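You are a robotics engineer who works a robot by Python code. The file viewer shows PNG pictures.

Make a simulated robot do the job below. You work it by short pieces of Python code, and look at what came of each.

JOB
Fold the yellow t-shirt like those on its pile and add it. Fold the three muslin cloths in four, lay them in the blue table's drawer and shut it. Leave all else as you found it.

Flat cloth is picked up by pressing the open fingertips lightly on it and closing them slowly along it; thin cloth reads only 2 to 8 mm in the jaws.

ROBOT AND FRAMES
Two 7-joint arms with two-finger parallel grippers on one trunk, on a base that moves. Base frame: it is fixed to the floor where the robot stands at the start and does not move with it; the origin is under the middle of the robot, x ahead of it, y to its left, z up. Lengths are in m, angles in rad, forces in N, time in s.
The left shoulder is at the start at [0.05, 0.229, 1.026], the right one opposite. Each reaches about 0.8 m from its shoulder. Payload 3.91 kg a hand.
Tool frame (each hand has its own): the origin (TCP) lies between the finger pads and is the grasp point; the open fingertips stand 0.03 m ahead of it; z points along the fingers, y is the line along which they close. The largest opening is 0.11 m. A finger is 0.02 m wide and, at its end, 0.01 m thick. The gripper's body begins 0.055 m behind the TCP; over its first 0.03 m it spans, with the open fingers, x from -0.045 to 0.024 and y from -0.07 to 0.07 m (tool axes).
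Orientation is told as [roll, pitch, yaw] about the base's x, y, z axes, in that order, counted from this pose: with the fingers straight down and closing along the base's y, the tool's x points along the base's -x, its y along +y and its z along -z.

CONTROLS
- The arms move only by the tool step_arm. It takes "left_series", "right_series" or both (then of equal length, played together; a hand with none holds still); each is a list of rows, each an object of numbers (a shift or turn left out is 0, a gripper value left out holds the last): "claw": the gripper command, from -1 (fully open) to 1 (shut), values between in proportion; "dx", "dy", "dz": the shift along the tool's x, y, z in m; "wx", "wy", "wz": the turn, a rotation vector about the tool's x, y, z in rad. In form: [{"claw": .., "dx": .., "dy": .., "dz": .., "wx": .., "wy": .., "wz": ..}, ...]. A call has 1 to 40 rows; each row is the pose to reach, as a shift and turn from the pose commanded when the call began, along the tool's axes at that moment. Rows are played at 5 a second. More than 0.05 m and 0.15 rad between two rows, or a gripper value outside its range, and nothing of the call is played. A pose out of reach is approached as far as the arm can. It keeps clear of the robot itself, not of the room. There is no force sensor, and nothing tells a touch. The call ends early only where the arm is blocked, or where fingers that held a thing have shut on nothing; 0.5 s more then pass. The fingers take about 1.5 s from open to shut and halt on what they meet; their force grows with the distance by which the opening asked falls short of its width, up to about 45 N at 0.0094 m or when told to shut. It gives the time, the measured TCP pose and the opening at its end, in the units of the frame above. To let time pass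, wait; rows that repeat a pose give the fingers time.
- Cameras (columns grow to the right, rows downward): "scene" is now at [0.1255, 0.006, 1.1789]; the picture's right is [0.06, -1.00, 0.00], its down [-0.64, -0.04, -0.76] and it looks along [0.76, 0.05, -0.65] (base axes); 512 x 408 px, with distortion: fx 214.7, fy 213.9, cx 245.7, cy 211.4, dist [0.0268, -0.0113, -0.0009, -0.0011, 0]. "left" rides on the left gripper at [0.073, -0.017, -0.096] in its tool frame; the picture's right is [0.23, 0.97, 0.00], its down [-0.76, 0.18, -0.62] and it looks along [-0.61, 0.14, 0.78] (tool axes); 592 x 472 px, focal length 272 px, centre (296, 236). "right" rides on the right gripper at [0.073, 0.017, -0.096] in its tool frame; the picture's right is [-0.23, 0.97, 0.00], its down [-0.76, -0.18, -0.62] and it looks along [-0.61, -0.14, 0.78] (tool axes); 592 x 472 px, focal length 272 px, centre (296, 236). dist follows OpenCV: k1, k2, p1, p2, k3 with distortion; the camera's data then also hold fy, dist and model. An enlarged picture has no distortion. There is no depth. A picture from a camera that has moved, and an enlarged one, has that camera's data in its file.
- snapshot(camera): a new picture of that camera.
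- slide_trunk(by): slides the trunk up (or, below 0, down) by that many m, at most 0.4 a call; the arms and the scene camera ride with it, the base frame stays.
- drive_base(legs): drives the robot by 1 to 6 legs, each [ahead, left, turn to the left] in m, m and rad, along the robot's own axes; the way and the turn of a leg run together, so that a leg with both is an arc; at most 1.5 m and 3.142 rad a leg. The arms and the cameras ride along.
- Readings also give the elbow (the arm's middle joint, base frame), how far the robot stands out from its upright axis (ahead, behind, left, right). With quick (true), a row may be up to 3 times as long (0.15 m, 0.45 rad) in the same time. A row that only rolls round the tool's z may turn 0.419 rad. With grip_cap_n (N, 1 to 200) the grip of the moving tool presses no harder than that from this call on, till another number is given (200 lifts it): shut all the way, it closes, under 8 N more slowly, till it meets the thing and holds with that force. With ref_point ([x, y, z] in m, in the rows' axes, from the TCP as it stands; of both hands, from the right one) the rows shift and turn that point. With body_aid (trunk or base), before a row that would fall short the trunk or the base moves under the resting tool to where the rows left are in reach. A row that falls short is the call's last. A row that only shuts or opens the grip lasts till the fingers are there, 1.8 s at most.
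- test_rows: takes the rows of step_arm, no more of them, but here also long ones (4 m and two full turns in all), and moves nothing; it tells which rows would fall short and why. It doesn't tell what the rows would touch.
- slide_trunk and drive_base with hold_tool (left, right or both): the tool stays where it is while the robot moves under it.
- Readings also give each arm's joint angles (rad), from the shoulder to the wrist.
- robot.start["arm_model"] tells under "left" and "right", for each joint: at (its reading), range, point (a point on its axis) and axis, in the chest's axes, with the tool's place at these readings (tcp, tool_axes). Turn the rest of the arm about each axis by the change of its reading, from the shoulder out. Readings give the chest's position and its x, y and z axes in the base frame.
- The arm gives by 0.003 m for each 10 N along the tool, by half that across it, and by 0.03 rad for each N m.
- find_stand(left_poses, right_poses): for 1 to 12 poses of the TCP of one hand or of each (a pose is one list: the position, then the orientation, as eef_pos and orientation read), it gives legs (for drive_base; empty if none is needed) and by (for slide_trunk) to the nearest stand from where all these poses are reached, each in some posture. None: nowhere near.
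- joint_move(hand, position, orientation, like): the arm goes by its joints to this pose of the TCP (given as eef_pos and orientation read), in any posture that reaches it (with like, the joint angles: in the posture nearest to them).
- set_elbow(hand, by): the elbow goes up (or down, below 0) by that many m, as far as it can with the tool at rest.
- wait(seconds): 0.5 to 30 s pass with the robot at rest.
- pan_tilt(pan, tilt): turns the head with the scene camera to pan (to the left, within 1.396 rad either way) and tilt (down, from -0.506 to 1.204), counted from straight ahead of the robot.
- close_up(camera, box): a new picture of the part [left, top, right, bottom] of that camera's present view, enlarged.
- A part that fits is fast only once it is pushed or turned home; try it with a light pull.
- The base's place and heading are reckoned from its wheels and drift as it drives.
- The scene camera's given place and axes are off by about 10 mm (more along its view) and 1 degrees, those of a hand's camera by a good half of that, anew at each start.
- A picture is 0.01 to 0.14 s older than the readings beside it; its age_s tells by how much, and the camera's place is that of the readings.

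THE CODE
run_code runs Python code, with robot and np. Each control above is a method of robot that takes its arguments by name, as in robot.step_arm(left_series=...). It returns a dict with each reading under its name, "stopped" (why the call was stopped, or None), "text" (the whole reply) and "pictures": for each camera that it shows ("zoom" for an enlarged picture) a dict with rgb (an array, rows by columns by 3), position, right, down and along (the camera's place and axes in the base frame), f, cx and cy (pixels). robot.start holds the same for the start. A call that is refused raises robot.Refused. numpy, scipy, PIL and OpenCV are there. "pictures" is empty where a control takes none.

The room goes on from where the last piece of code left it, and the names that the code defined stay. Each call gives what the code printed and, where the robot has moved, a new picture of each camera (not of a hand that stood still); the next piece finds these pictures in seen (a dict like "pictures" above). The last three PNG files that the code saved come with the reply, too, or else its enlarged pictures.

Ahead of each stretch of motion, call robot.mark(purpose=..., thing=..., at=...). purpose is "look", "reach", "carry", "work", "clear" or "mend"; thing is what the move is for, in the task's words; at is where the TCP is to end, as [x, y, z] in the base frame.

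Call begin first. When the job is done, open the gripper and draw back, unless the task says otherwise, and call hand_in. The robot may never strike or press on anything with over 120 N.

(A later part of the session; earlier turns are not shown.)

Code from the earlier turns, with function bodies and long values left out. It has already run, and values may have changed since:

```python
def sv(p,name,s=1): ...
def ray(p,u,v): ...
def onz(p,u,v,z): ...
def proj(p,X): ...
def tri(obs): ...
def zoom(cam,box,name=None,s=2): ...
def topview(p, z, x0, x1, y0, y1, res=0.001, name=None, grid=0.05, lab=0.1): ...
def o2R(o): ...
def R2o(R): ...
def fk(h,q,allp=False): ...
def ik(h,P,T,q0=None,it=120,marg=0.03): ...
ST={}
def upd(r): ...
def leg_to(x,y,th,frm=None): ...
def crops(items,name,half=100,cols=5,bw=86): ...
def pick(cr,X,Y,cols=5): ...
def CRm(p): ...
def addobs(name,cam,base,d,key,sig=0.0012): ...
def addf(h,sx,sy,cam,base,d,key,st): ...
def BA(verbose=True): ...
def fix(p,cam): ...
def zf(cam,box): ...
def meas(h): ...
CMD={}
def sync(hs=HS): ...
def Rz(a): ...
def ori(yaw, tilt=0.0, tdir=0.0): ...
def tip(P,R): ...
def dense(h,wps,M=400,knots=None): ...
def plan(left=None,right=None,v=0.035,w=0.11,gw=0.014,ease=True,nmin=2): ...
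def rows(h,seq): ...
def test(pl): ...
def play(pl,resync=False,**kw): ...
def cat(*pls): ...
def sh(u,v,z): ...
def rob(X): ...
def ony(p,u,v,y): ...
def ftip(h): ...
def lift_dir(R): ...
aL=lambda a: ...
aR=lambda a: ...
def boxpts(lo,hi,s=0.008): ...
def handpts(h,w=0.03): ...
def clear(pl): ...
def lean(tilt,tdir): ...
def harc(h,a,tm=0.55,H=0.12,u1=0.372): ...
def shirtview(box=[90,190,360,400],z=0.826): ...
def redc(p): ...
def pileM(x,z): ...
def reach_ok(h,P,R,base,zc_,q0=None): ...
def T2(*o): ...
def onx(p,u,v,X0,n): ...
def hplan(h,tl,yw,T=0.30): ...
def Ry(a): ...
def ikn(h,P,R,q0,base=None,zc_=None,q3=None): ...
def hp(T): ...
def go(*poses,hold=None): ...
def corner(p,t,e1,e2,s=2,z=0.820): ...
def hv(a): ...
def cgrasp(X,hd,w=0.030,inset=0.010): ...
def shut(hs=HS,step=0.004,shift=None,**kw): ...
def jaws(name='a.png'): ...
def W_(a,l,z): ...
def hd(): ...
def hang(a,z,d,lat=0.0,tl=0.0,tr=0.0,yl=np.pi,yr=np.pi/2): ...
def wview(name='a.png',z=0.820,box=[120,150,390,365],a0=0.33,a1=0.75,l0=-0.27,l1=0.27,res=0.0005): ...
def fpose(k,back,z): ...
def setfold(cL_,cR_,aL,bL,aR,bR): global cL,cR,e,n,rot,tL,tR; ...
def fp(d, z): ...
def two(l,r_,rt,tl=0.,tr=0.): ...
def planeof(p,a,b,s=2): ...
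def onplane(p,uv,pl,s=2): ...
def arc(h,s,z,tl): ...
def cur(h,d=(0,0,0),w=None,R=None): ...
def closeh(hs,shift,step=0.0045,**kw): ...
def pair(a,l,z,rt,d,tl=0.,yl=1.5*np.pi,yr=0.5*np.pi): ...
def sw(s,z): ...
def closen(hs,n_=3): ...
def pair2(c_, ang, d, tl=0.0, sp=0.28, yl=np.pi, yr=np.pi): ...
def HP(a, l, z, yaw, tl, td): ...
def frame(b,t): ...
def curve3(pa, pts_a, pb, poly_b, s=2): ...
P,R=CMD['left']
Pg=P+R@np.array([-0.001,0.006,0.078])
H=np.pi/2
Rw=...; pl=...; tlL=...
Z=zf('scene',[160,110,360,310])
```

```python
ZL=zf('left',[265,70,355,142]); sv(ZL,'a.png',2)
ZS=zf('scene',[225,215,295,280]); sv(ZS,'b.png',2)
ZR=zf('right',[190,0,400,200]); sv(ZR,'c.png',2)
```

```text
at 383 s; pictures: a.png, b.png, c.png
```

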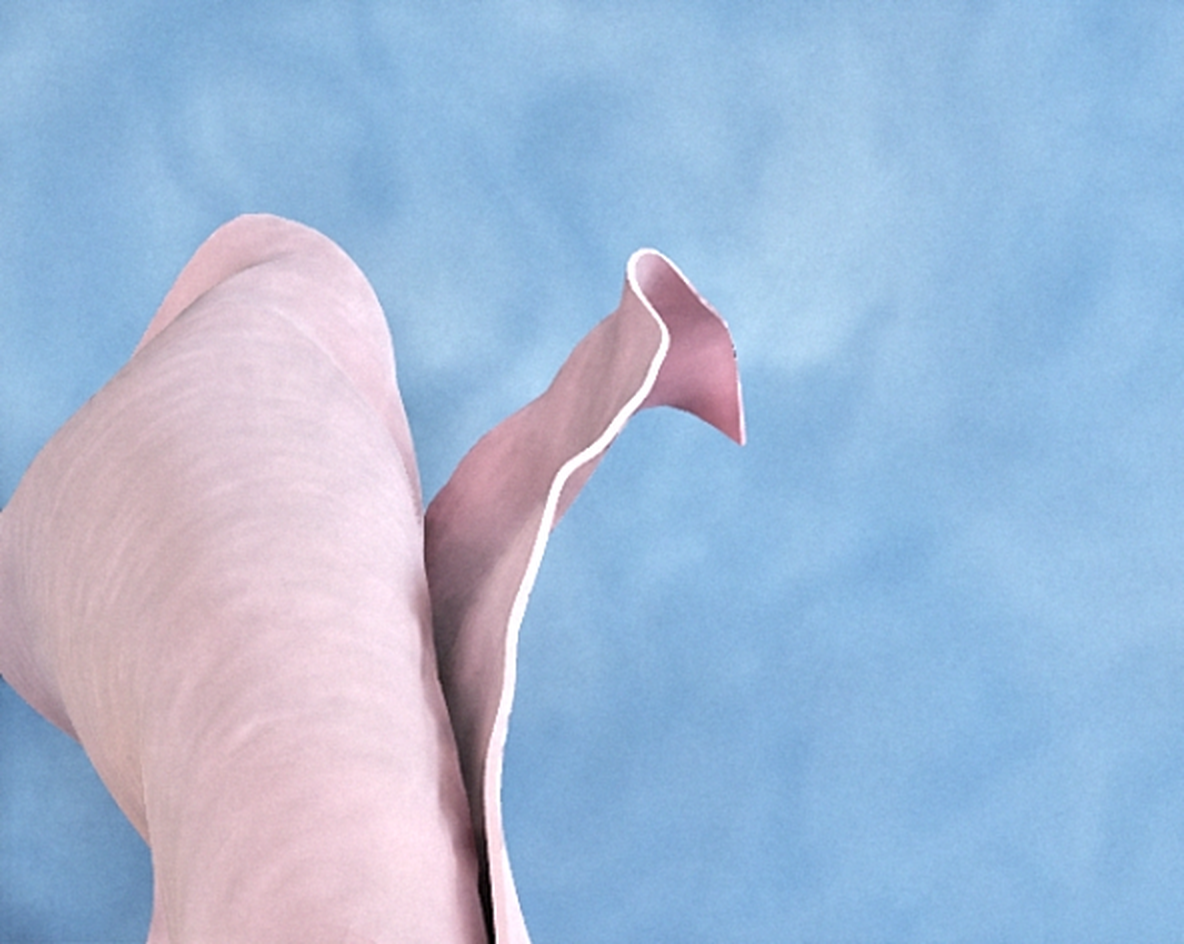

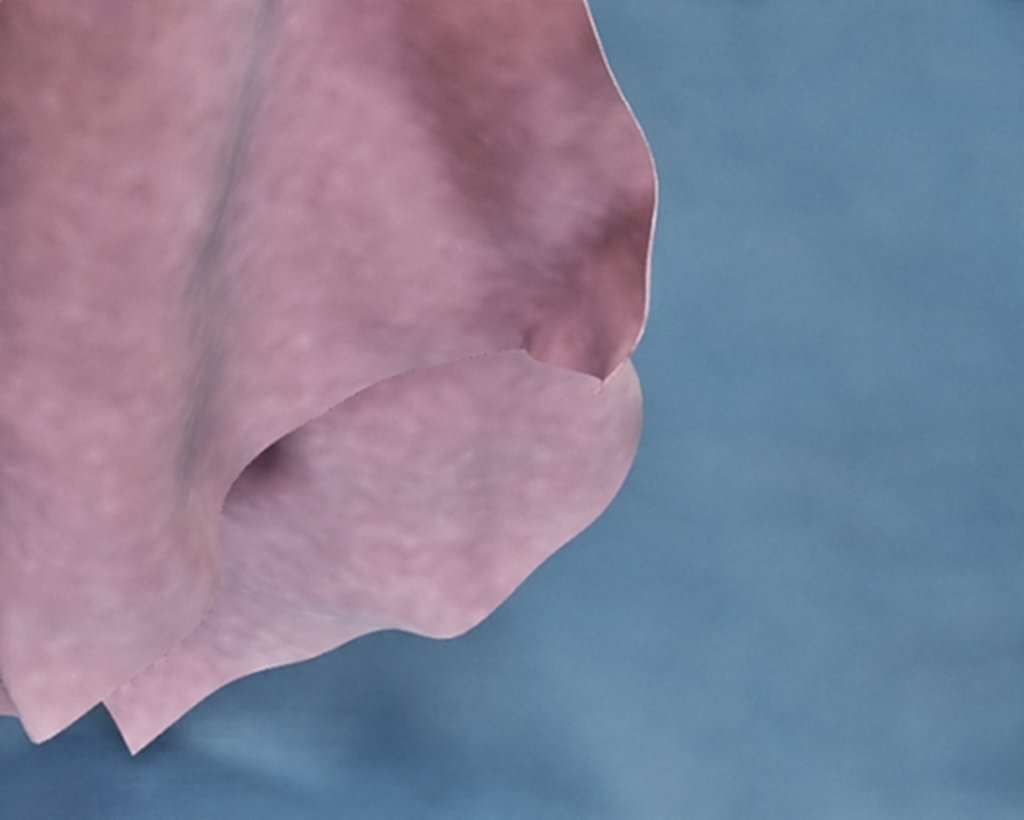

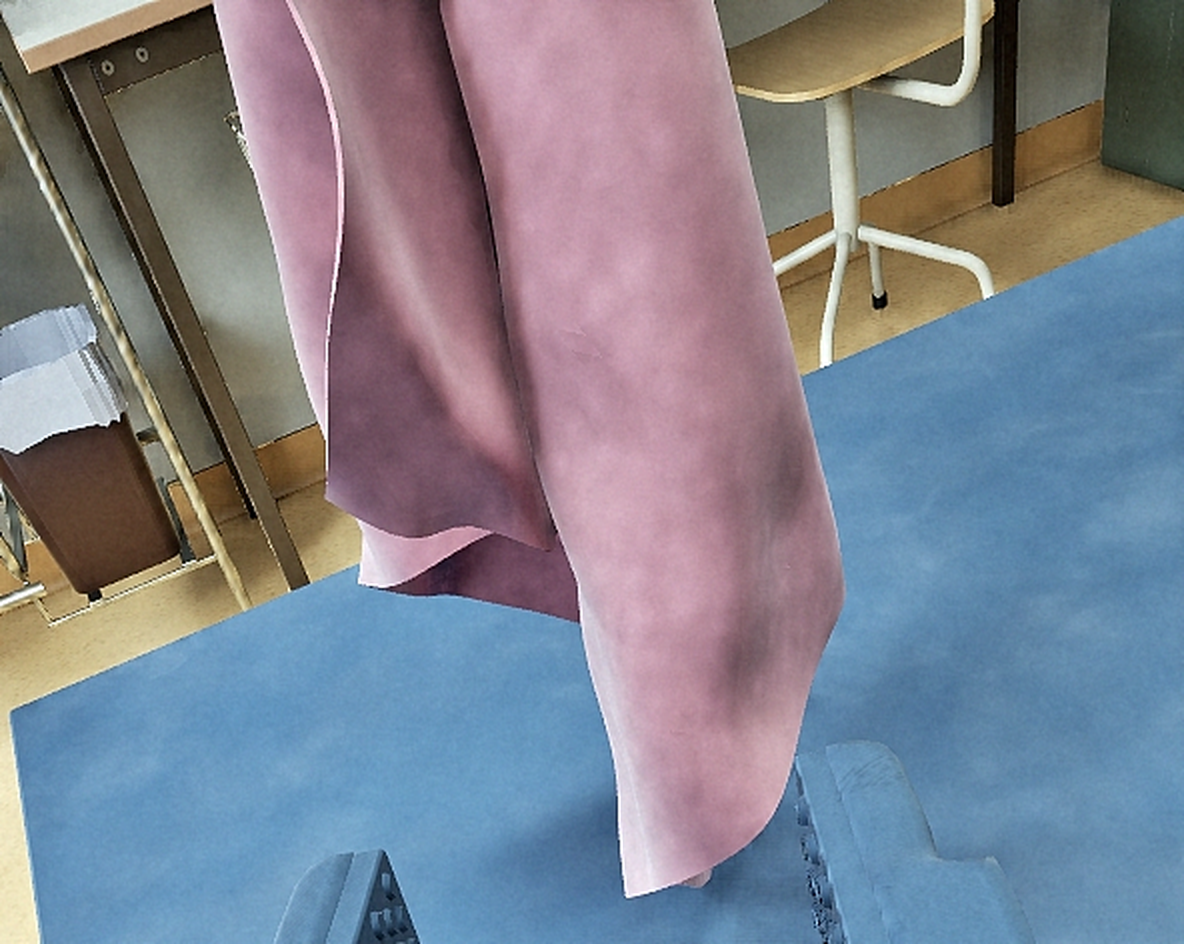

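```python
C=T2((ZL,743,445,2),(ZS,600,390,2),(ZR,326,497,2)); print(rob(C), np.linalg.norm(C-ftip('left')))
Rw_=Rz(hd())
up_=curve3(ZR,[(328,400),(333,300),(342,190),(325,80),(292,5)],ZS,[(600,390),(625,358),(645,325),(650,260),(657,185),(645,140),(610,70),(585,0)])
bo_=curve3(ZR,[(370,525),(420,538),(470,528),(548,548)],ZS,[(600,390),(603,380),(560,367),(535,360),(523,349),(470,357),(400,374),(340,402),(280,440),(235,480),(220,520)])
print((up_-C)@Rw_); print((bo_-C)@Rw_)
```

```text
[0.8818 0.6923 0.9987] [0.0017 0.0019 0.0014]
[ 0.4311 -0.0469  0.9987] 0.30172108850724083
[[ 0.0077 -0.0086  0.0148]
 [ 0.0133 -0.0094  0.0267]
 [ 0.0191 -0.0098  0.0381]
 [ 0.0208 -0.0066  0.0484]
 [ 0.0193 -0.0041  0.0555]]
[[ 0.0061 -0.0017 -0.0059]
 [ 0.0124 -0.0024 -0.0102]
 [ 0.0194  0.0047 -0.014 ]
 [ 0.0241  0.0667 -0.0513]]
at 383 s; pictures: none, as the robot has not moved
```

```python
def present(hold,C,b,t,turn,Mrob,back=0.05,w=0.04,go_=True,thing='pink muslin cloth',via=None,dtl=None):
    oth='left' if hold=='right' else 'right'
    M0=ftip(hold); M1=W_(*Mrob); Q=Rz(turn); Cn=M1+Q@(C-M0); Rg=frame(Q@b,Q@t); Rh=Q@CMD[hold][1]
    pre=Cn-back*Rg[:,2]+0.011*Rg[:,0]; print('corner',rob(Cn),'pre',rob(pre),'z',Rz(-hd())@Rg[:,2],'x',Rz(-hd())@Rg[:,0])
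    A=[(tip(M1,Rh),Rh,0.0)]; B=[(tip(pre,Rg),Rg,w)]
    if via is not None:
        A=[(tip((M0+M1)/2,Rz(turn/2)@CMD[hold][1]),Rz(turn/2)@CMD[hold][1],0.0)]+A; B=[via]+B
    pl=plan(**{hold:A,oth:B},v=0.025,w=0.09); r=test(pl); c_=clear(pl)
    if go_ and 'every row' in r['text'] and c_>0.02:
        robot.mark(purpose='reach',thing=thing,at=list(tip(Cn+0.02*Rg[:,2],Rg))); play(pl)
    return Cn,Rg
b0=Rw_@np.array([0.80,-0.10,-0.58]); t0=Rw_@np.array([0.45,-0.22,0.85])
Cn,Rg=present('left',C,b0,t0,0.85,(0.50,0.04,1.28))
def look(X,cams,half=0.05,names='abc'):
    out=[]
    for cam,nm in zip(cams,names):
        p=fix(robot.snapshot(camera=cam)['pictures'][cam],cam); u,v=proj(p,X)[0]; Hh,Ww=p['rgb'].shape[:2]
        s=max(p['f']*half/((np.array(X)-p['position'])@p['along']),22); 
        box=[int(max(0,u-1.25*s)),int(max(0,v-s)),int(min(Ww,u+1.25*s)),int(min(Hh,v+s))]
        q=zf(cam,box); sv(q,nm+'.png',2); out.append(q)
    return out
ZR,ZS,ZL=look(Cn,['right','scene','left'])
```

```text
corner [ 0.5396 -0.0466  0.9937] pre [ 0.5152 -0.0707  1.0317] z [ 0.6073  0.5387 -0.584 ] x [0.5408 0.2582 0.8005]
13 rows: every row is in reach
hand-hand min 0.164 (end 0.164), lowest body z 0.966
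left pos [0.9778 0.749  1.3077] err [ 0.0003 -0.0008 -0.001 ] rot [ 0.0026 -0.001   0.0018] w 0.0018 q [2.042, 0.375, -1.435, 1.382, -1.288, 1.662, 0.367] elb [0.9312, 1.0771, 1.3739]
right pos [0.9246 0.6276 1.0488] err [ 0.0001 -0.0006 -0.0004] rot [-0.0026 -0.0038 -0.0014] w 0.041 q [0.941, 0.831, -1.1, 2.084, -2.363, 0.881, 0.679] elb [0.5338, 0.412, 1.114]
t 385.9 chest [0.5112, 0.9158, 1.2376]
at 387 s; pictures: scene, right, left, a.png, b.png, c.png
```

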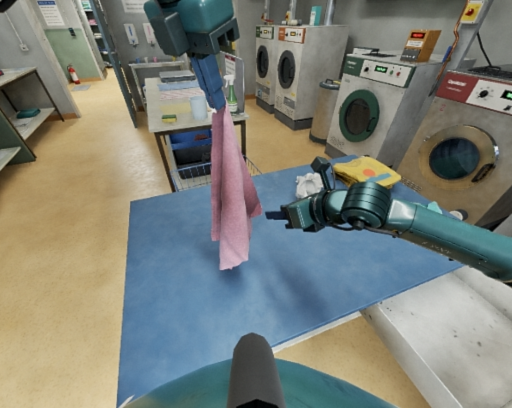

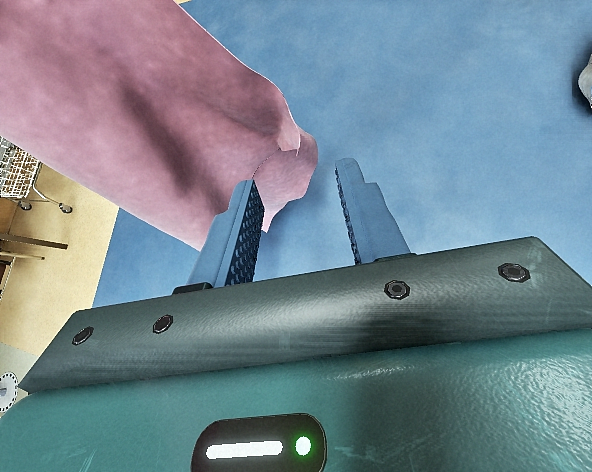

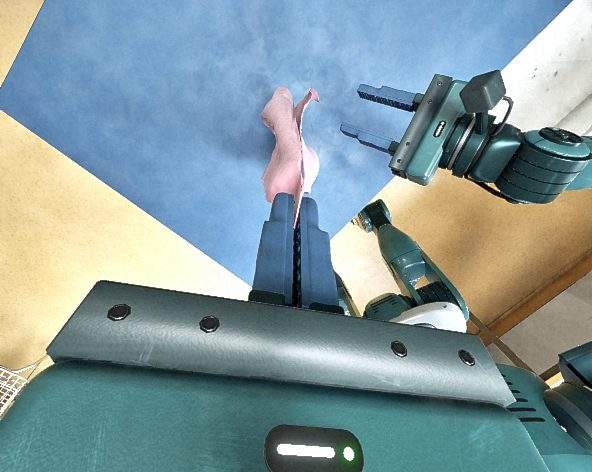

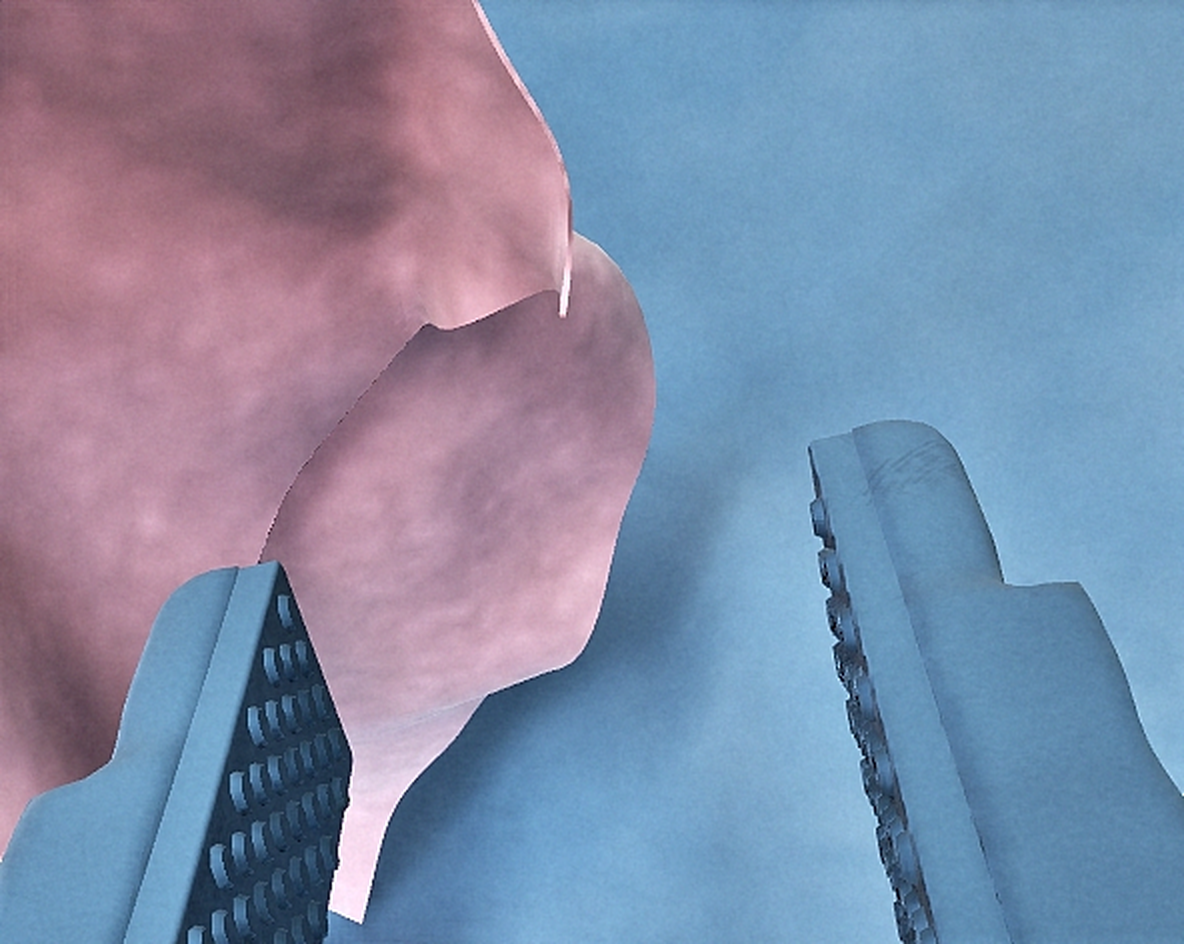

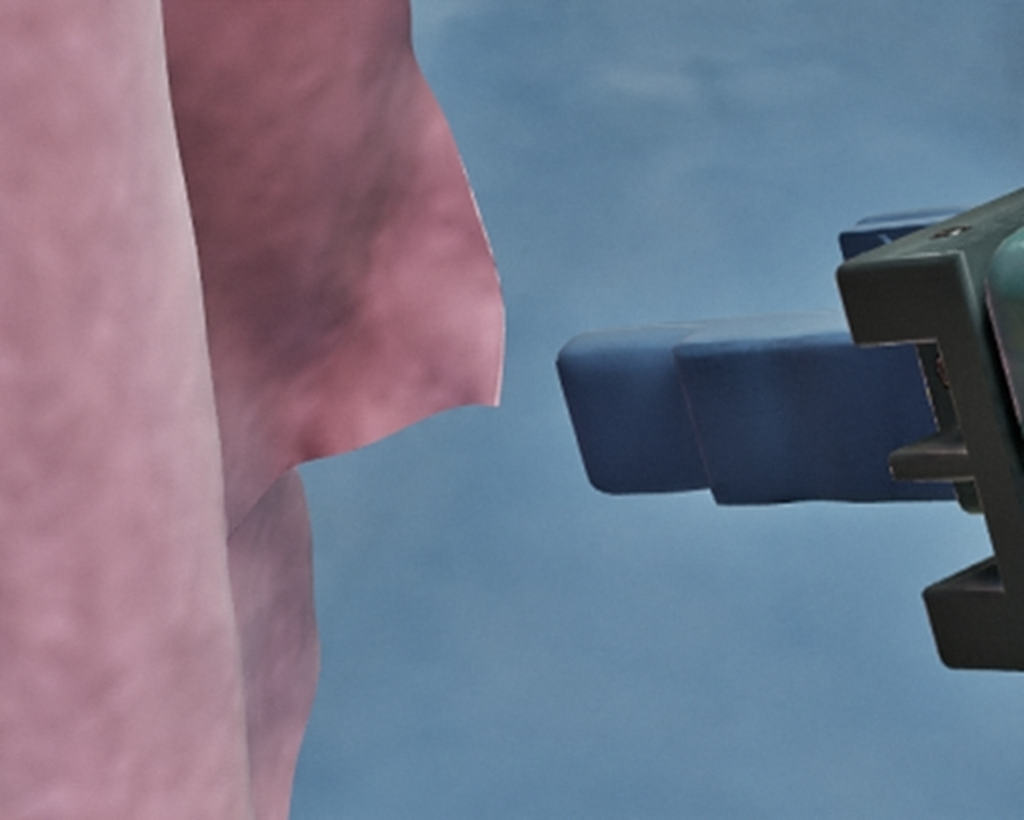

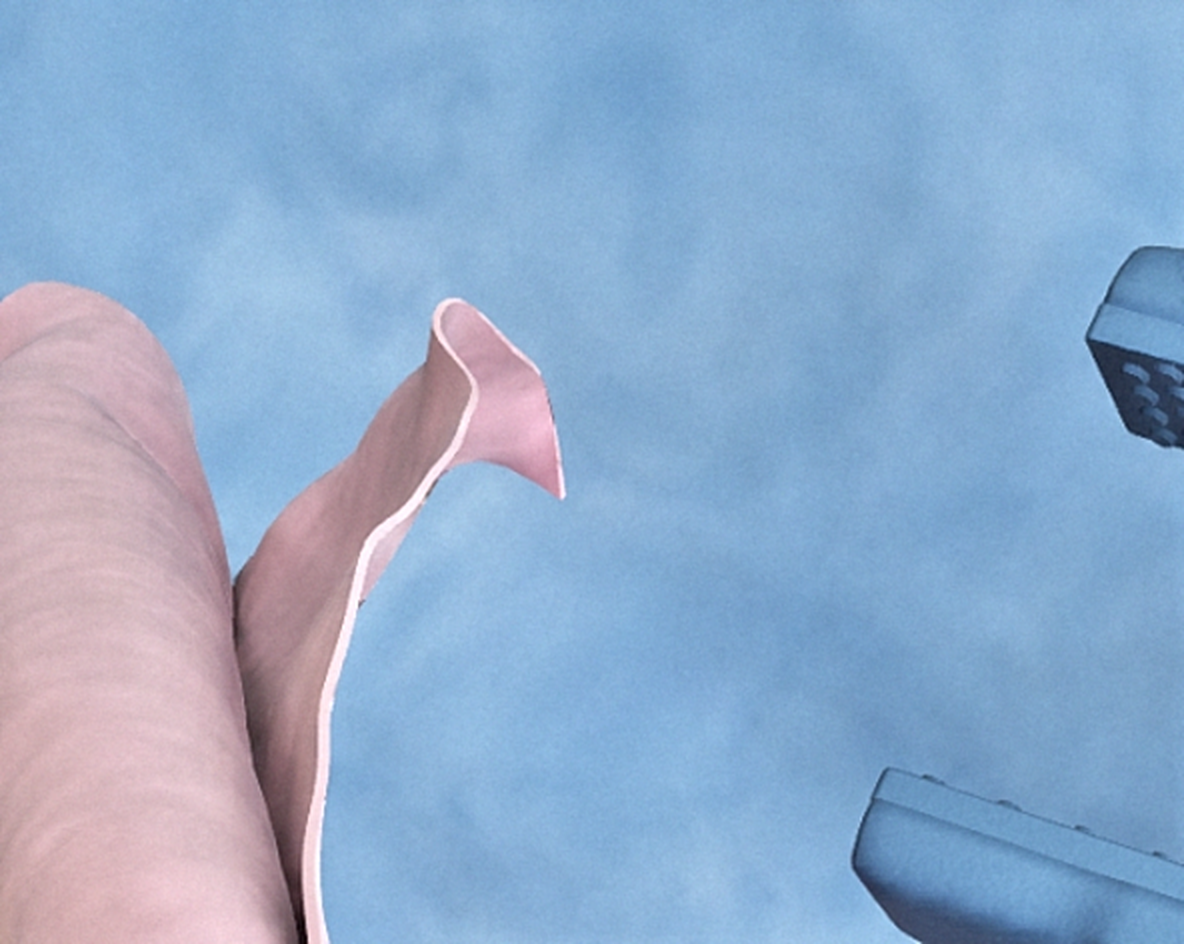

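```python
C=T2((ZR,563,317,2),(ZS,497,405,2),(ZL,563,497,2)); P,R=CMD['right']
print('corner in tool',R.T@(C-P),'2cam',R.T@(T2((ZR,563,317,2),(ZL,563,497,2))-P))
up_=curve3(ZS,[(503,330),(492,260),(455,140),(413,50)],ZR,[(563,317),(570,240),(568,180),(550,130),(510,65),(477,0)])
bo_=curve3(ZS,[(460,407),(400,432),(345,455),(295,465)],ZR,[(563,317),(556,292),(540,292),(490,313),(450,329),(427,325),(380,375)])
print((up_-C)@R); print((bo_-C)@R)
```

```text
[0.9857 0.6491 1.0011] [0.0076 0.005  0.0033]
[0.9858 0.6484 1.0102] [0.0042 0.0042]
corner in tool [-0.0018 -0.0025  0.0806] 2cam [ 0.0056 -0.0031  0.0752]
[[ 0.0063  0.0032 -0.0009]
 [ 0.0149  0.0053 -0.0008]
 [ 0.0332  0.0033 -0.0028]
 [ 0.0425  0.0017 -0.0026]]
[[-0.002   0.0023  0.0148]
 [-0.0059  0.0011  0.0292]
 [-0.0096 -0.0001  0.0429]
 [-0.0119 -0.0013  0.0546]]
at 387 s; pictures: none, as the robot has not moved
```

```python
ZR,ZS,ZL=look(Cn,['right','scene','left'])
```

```text
at 387 s; pictures: a.png, b.png, c.png
```

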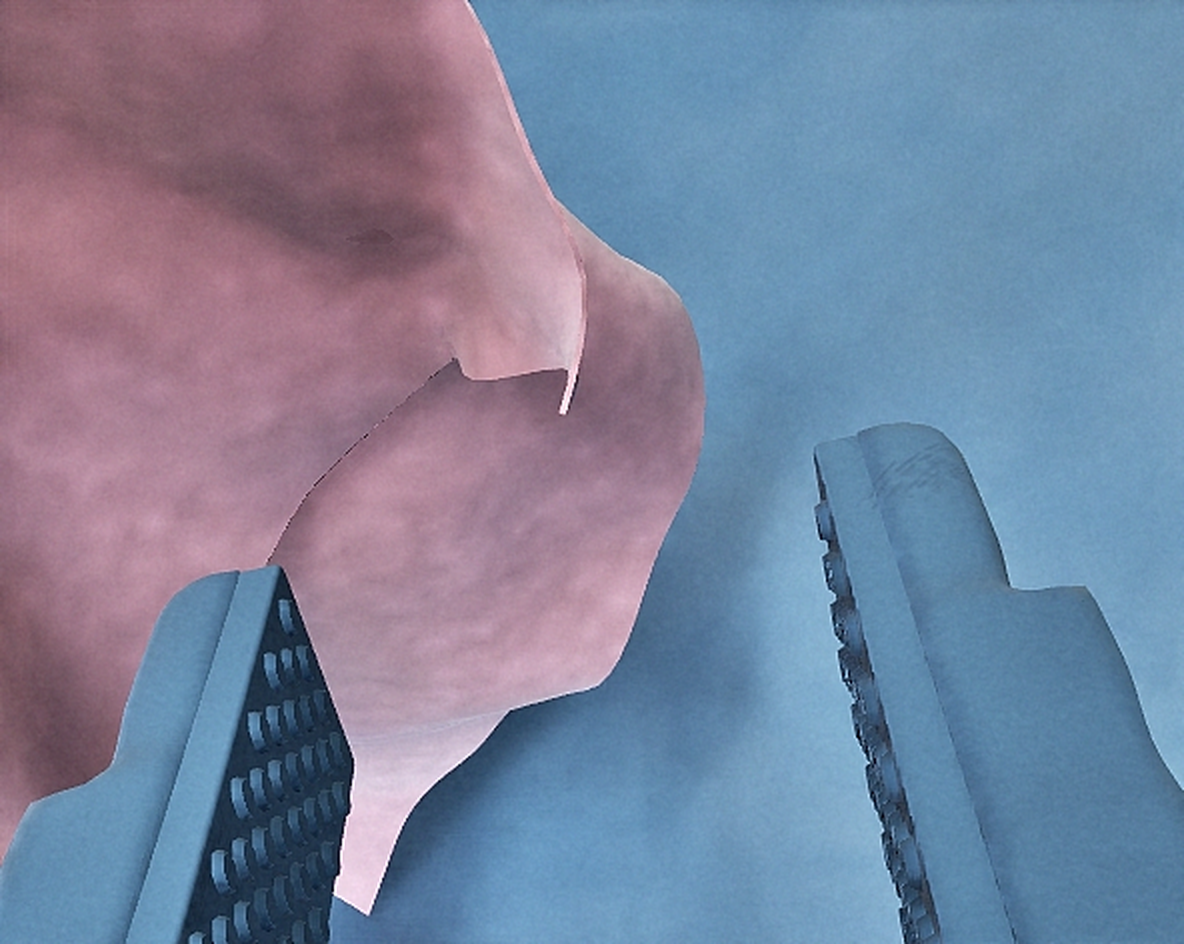

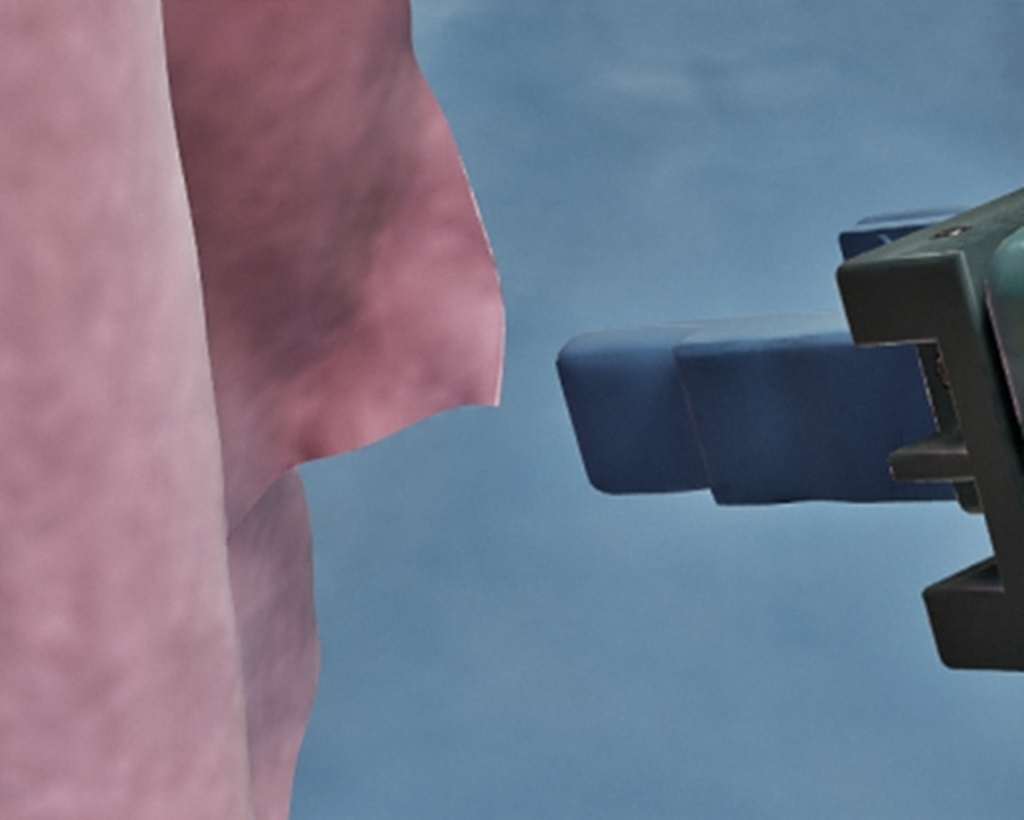

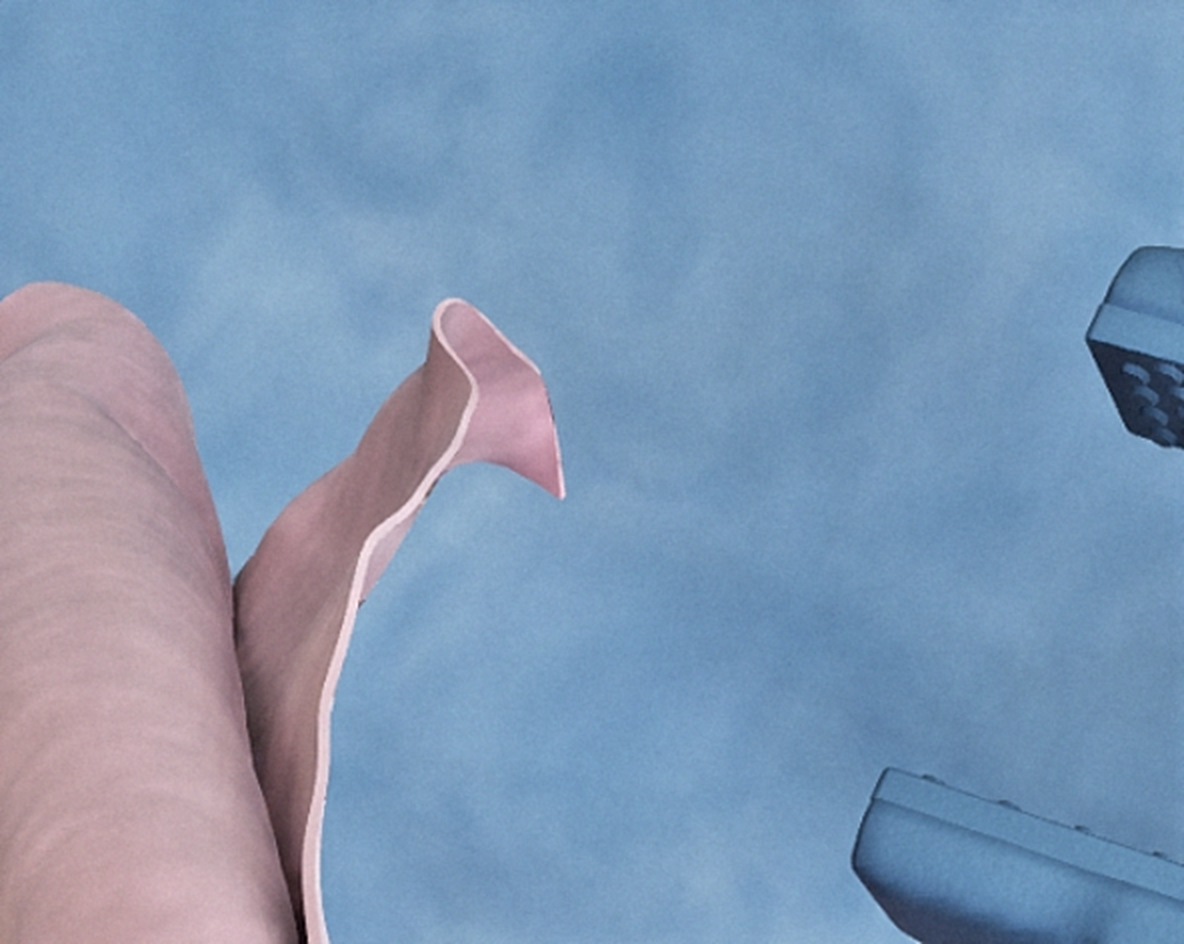

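```python
C=T2((ZR,563,412,2),(ZS,497,405,2),(ZL,563,497,2)); P,R=CMD['right']
ct=R.T@(C-P); print('corner in tool',ct)
def airgrip(h,ct,depth=0.021,side=0.011,w1=0.03,w2=0.02,dy=0.0):
    P,R=CMD[h]; d=np.array([ct[0]+side,ct[1]+dy,ct[2]-0.03+depth]); Pg=P+R@d
    pl=plan(**{h:[(P+R@(d*np.array([0.9,0.9,0.5])),R,w1),(Pg,R,w2)]},v=0.018); r=test(pl); clear(pl)
    if 'every row' in r['text']:
        pl[h].append((Pg,R,0.0)); play(pl); jaws()
if abs(ct[0]+0.011)<0.012 and abs(ct[1])<0.01 and abs(ct[2]-0.08)<0.012: airgrip('right',ct,depth=0.020,side=0.010)
```

```text
[0.9834 0.6494 0.9979] [0.002  0.0011 0.0012]
corner in tool [-0.0057 -0.0029  0.0808]
6 rows: every row is in reach
hand-hand min 0.159 (end 0.160), lowest body z 0.999
right pos [0.9813 0.6475 1.0112] err [-0.0003  0.0003 -0.0005] rot [-0.0027  0.0002  0.0056] w 0.0015 q [0.935, 0.635, -1.145, 1.843, -2.424, 0.829, 0.625] elb [0.5809, 0.4429, 1.0901]
t 389.5 chest [0.5111, 0.9157, 1.2376]
at 390 s; pictures: scene, right, a.png
```

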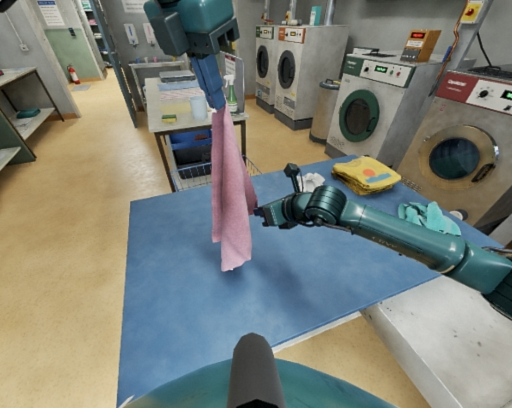

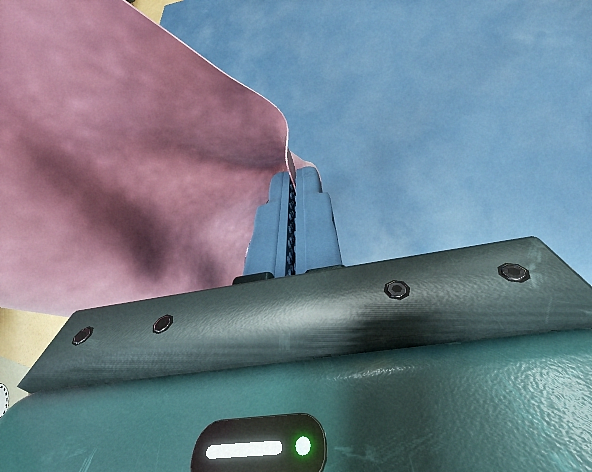

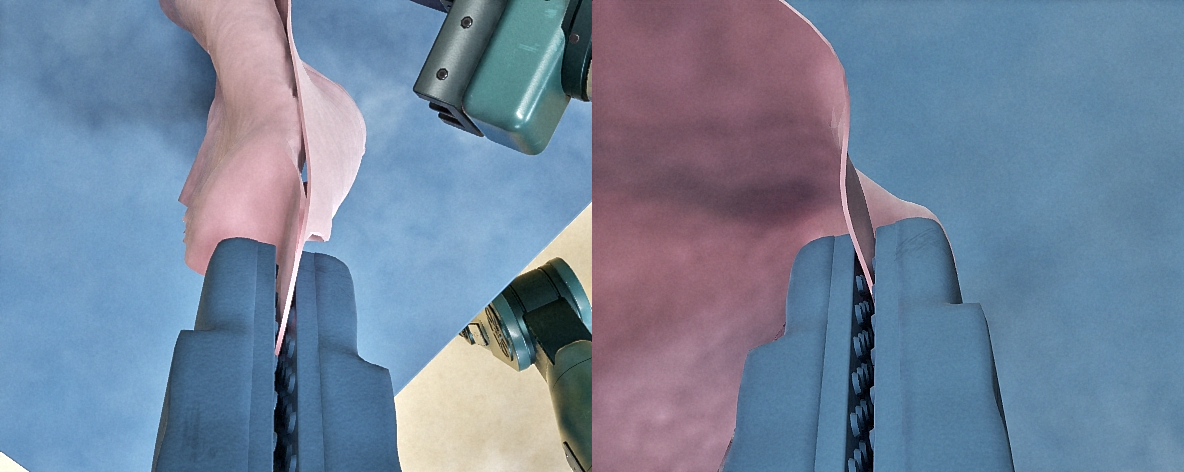

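```python
def P2(a,l,z,rt=0.,d=0.316,tl=0.): return pair(a,l,z,rt,d,tl,yl=np.pi/2,yr=-np.pi/2)
def maxd(pl): return max(np.linalg.norm((a[0]+0.03*a[1][:,2])-(b[0]+0.03*b[1][:,2])) for a,b in zip(pl['left'],pl['right']))
print(rob(ftip('left')),rob(ftip('right')),np.linalg.norm(ftip('left')-ftip('right')))
E=P2(0.42,0.0,1.19)
Lw=[(*HP(0.48,0.09,1.265,H+0.5,0.22,-H+0.5),0.0),(*HP(0.445,0.14,1.225,H+0.15,0.1,-H+0.15),0.0),(*E[0],0.0)]
Rw=[(*HP(0.51,-0.10,1.04,-H-0.5,0.7,H-0.6),0.0),(*HP(0.455,-0.145,1.12,-H-0.15,0.35,H-0.2),0.0),(*E[1],0.0)]
pl=plan(left=Lw,right=Rw,v=0.028,w=0.10); r=test(pl); clear(pl); print(maxd(pl))
if 'every row' in r['text'] and maxd(pl)<0.319:
    robot.mark(purpose='work',thing='pink muslin cloth',at=list(E[1][0]))
    play(pl)
    go((0.49,0.775,-0.088))
    Z=zf('scene',[120,120,380,340]); sv(Z,'b.png',2)
```

```text
[0.5  0.04 1.28] [ 0.5588 -0.0292  0.9942] 0.2998874936695894
16 rows: every row is in reach
hand-hand min 0.112 (end 0.112), lowest body z 1.003
0.31600000000000006
left pos [0.9591 0.8814 1.2194] err [ 0.0003 -0.0011 -0.0006] rot [0.0048 0.0033 0.0042] w 0.0018 q [1.948, 0.7, -1.497, 1.78, -1.211, 1.817, -0.431] elb [0.942, 1.1702, 1.331]
right pos [0.8248 0.5964 1.2192] err [ 0.0003 -0.0001 -0.0008] rot [-0.0018  0.0008  0.0028] w 0.0015 q [1.845, 0.682, -1.363, 1.784, -1.269, 1.89, -0.4] elb [0.602, 0.421, 1.3101]
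t 393.4 chest [0.5111, 0.9157, 1.2373]
None [0.4895, 0.777, -0.08] t 395.4
at 396 s; pictures: scene, right, left, b.png
```

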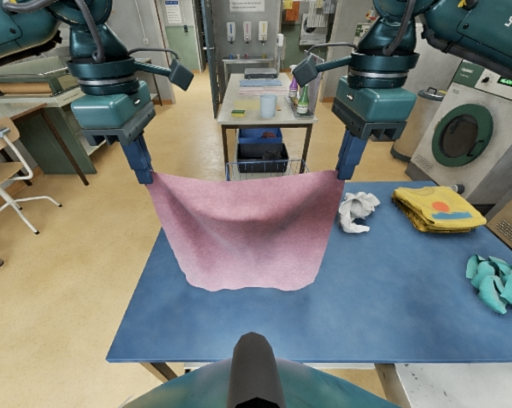

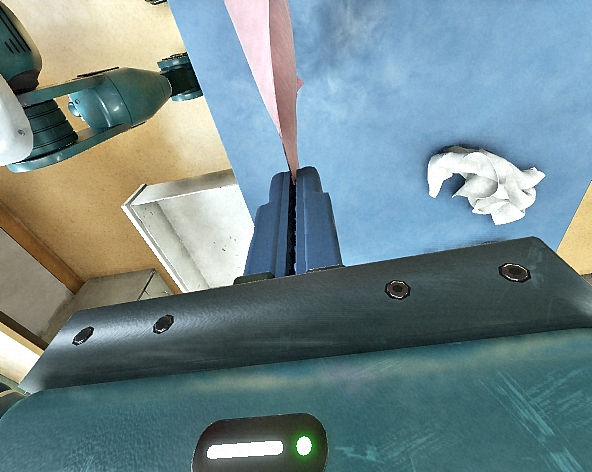

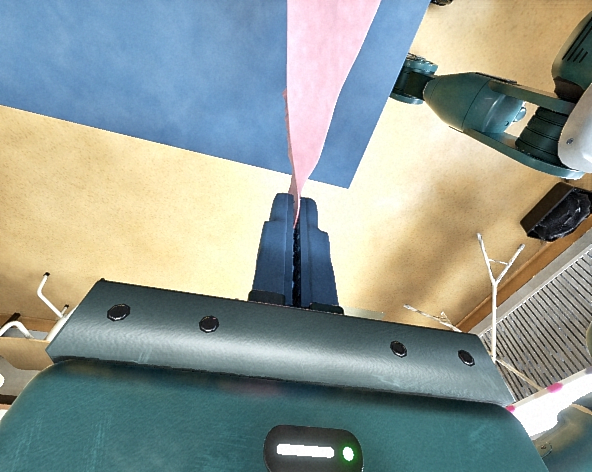

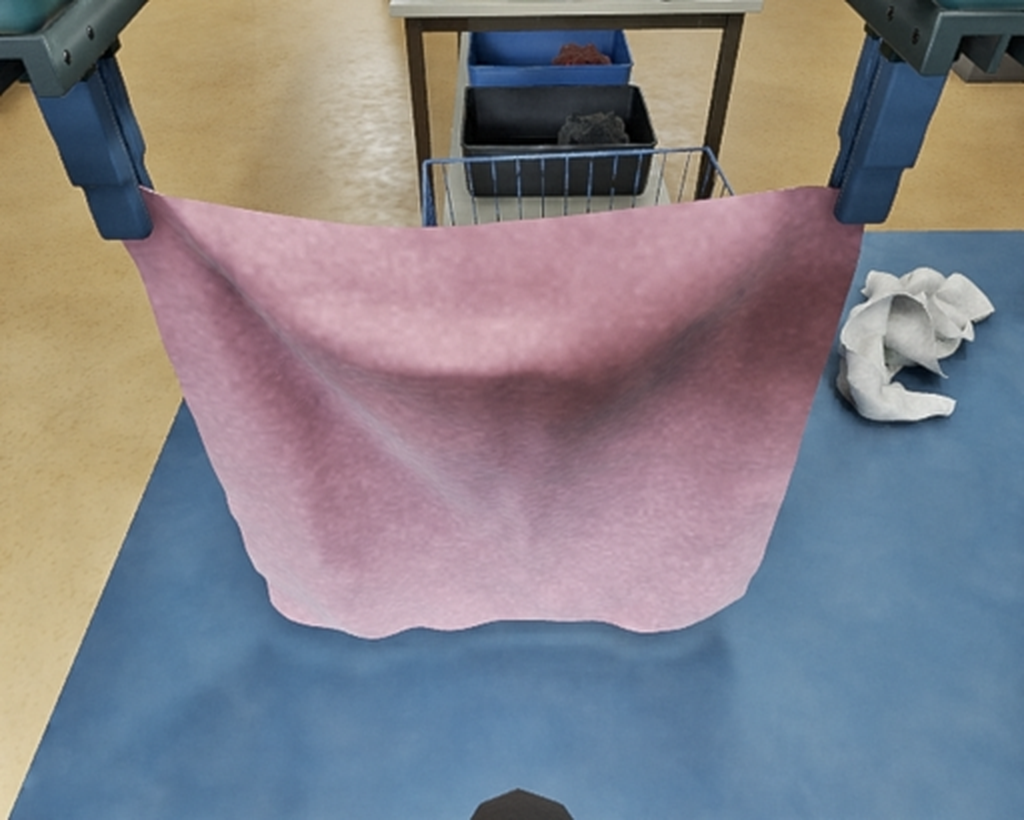

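```python
ZL=zf('left',[240,40,350,180]); ZR=zf('right',[240,20,350,160]); sv(np.hstack([ZL['rgb'],ZR['rgb']]),'a.png',1.3)
Z=zf('scene',[160,240,340,310]); sv(Z,'b.png',2.5)
TE=lambda y:0.695+(y-0.226)*0.0995
print(rob([TE(0.777),0.777,0.82]))
```

```text
[0.2595 0.0208 0.82  ]
at 397 s; pictures: a.png, b.png
```

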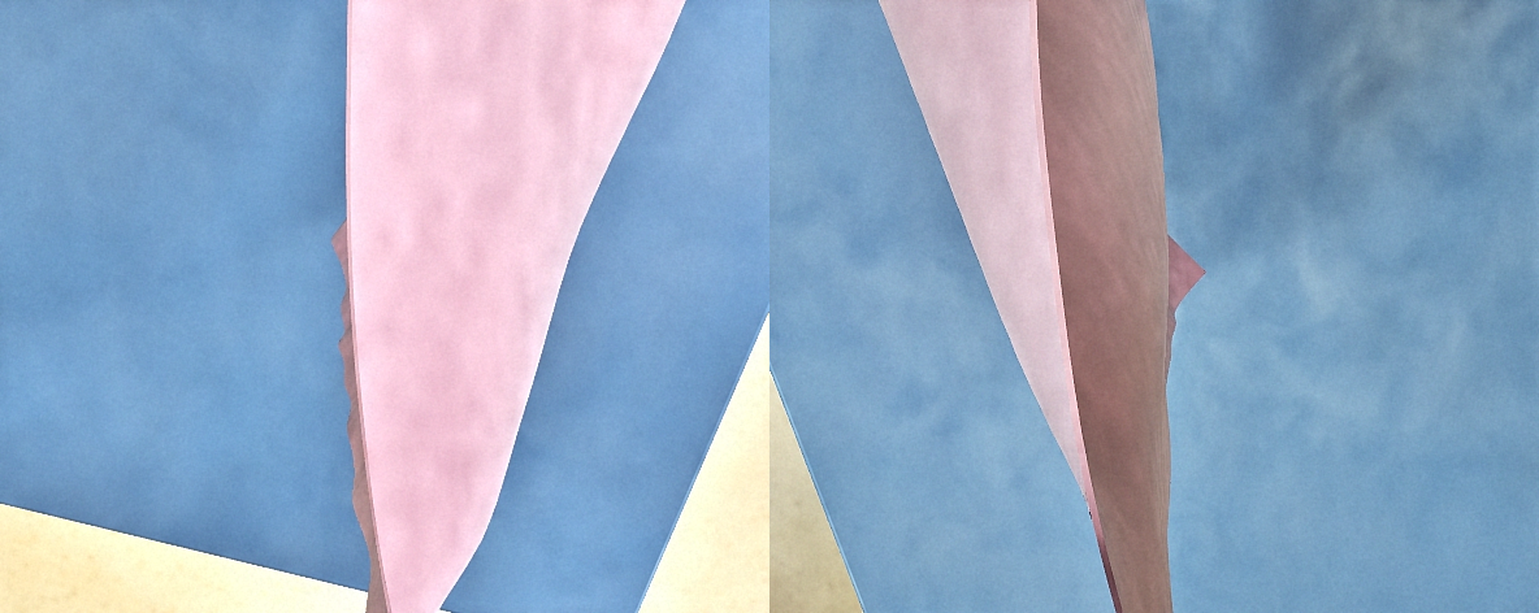

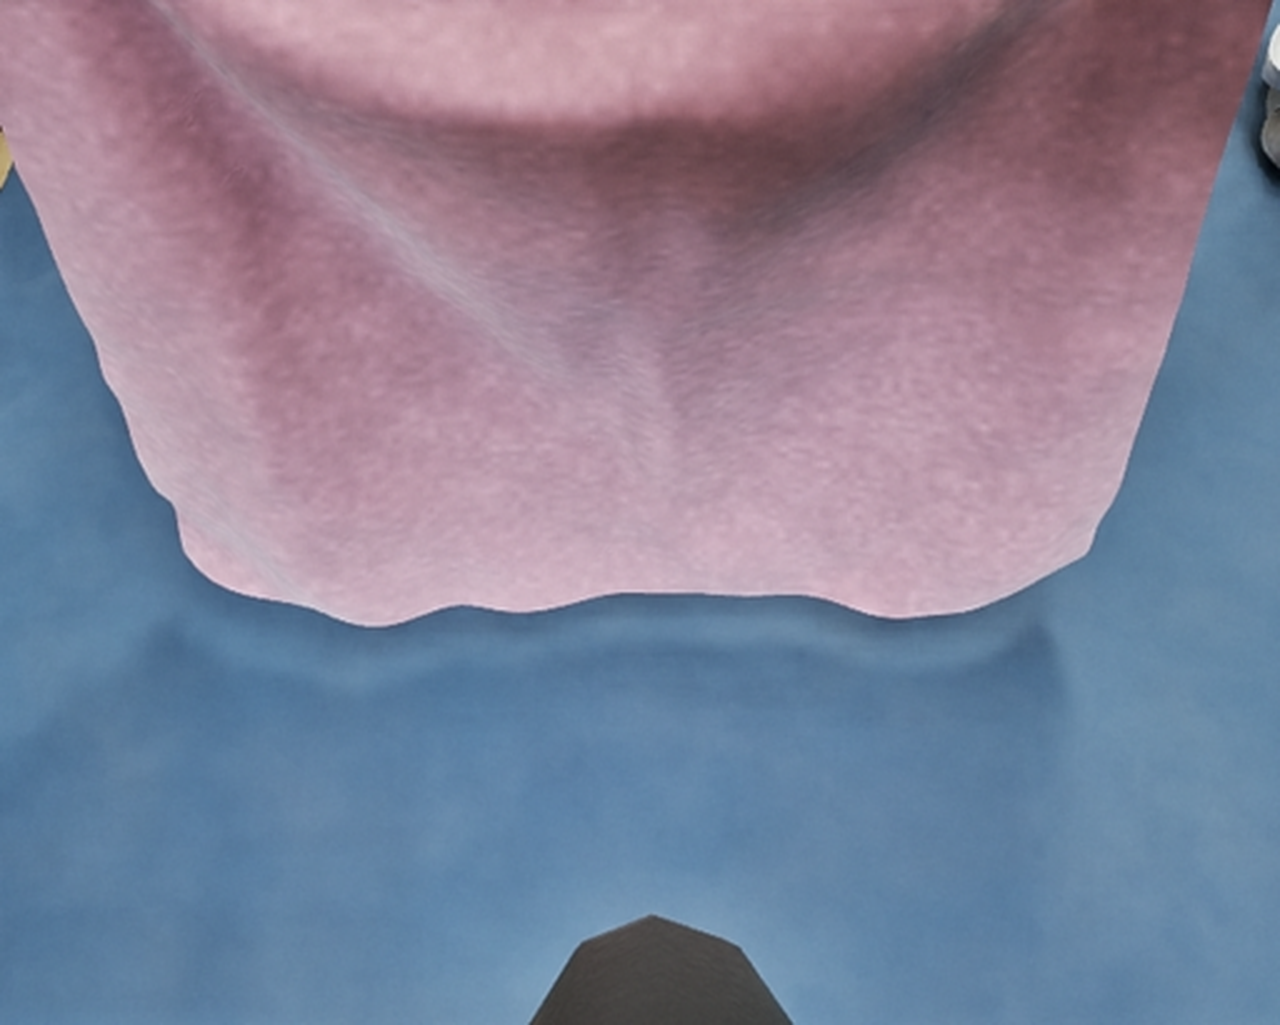

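```python
def layplan(a_end,tl_end,d=0.323,lat=0.0):
    a1=a_end+0.345
    wp=[P2(a1-0.10,lat,1.19,0,d,0.25),P2(a1-0.01,lat,1.175,0,d,0.4),P2(a1-0.04,lat,1.135,0,d,0.4),P2(a1-0.13,lat,1.06,0,d,0.4),P2(a1-0.23,lat,0.96,0,d,0.4),P2(a1-0.31,lat,0.87,0,d,tl_end),P2(a_end,lat,0.833,0,d,tl_end)]
    return wp,plan(left=[w[0] for w in wp],right=[w[1] for w in wp],v=0.028)
wp,pl=layplan(0.385,0.38); r=test(pl)
if 'every row' in r['text']:
    robot.mark(purpose='work',thing='pink muslin cloth',at=list(wp[-1][1][0]-0.07*hv(hd())))
    x_,y_,t_=ST['robot x, y, heading']; go((x_-0.07*np.cos(t_),y_-0.07*np.sin(t_),-0.088))
    wp,pl=layplan(0.385,0.38); play(pl)
    Z=wview(box=[120,170,380,378],a0=0.33,a1=0.76); jaws('c.png')
```

```text
29 rows: every row is in reach
None [0.4188, 0.7815, -0.086] t 398.7
left pos [0.8047 0.9103 0.8614] err [-0.0005  0.      0.0005] rot [ 0.003  -0.0003  0.0042] w 0.0018 q [1.264, 0.787, -1.984, 2.143, -2.539, 1.203, 0.101] elb [0.7258, 1.1911, 1.159]
right pos [0.7763 0.5882 0.8613] err [-0.0011 -0.0003  0.0004] rot [ 0.0021  0.0008 -0.0012] w 0.0015 q [1.244, 0.785, -1.962, 2.14, -2.539, 1.206, 0.084] elb [0.648, 0.323, 1.1551]
t 405.0 chest [0.4205, 0.7804, 1.237]
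at 405 s; pictures: scene, right, left, b.png, a.png, c.png
```

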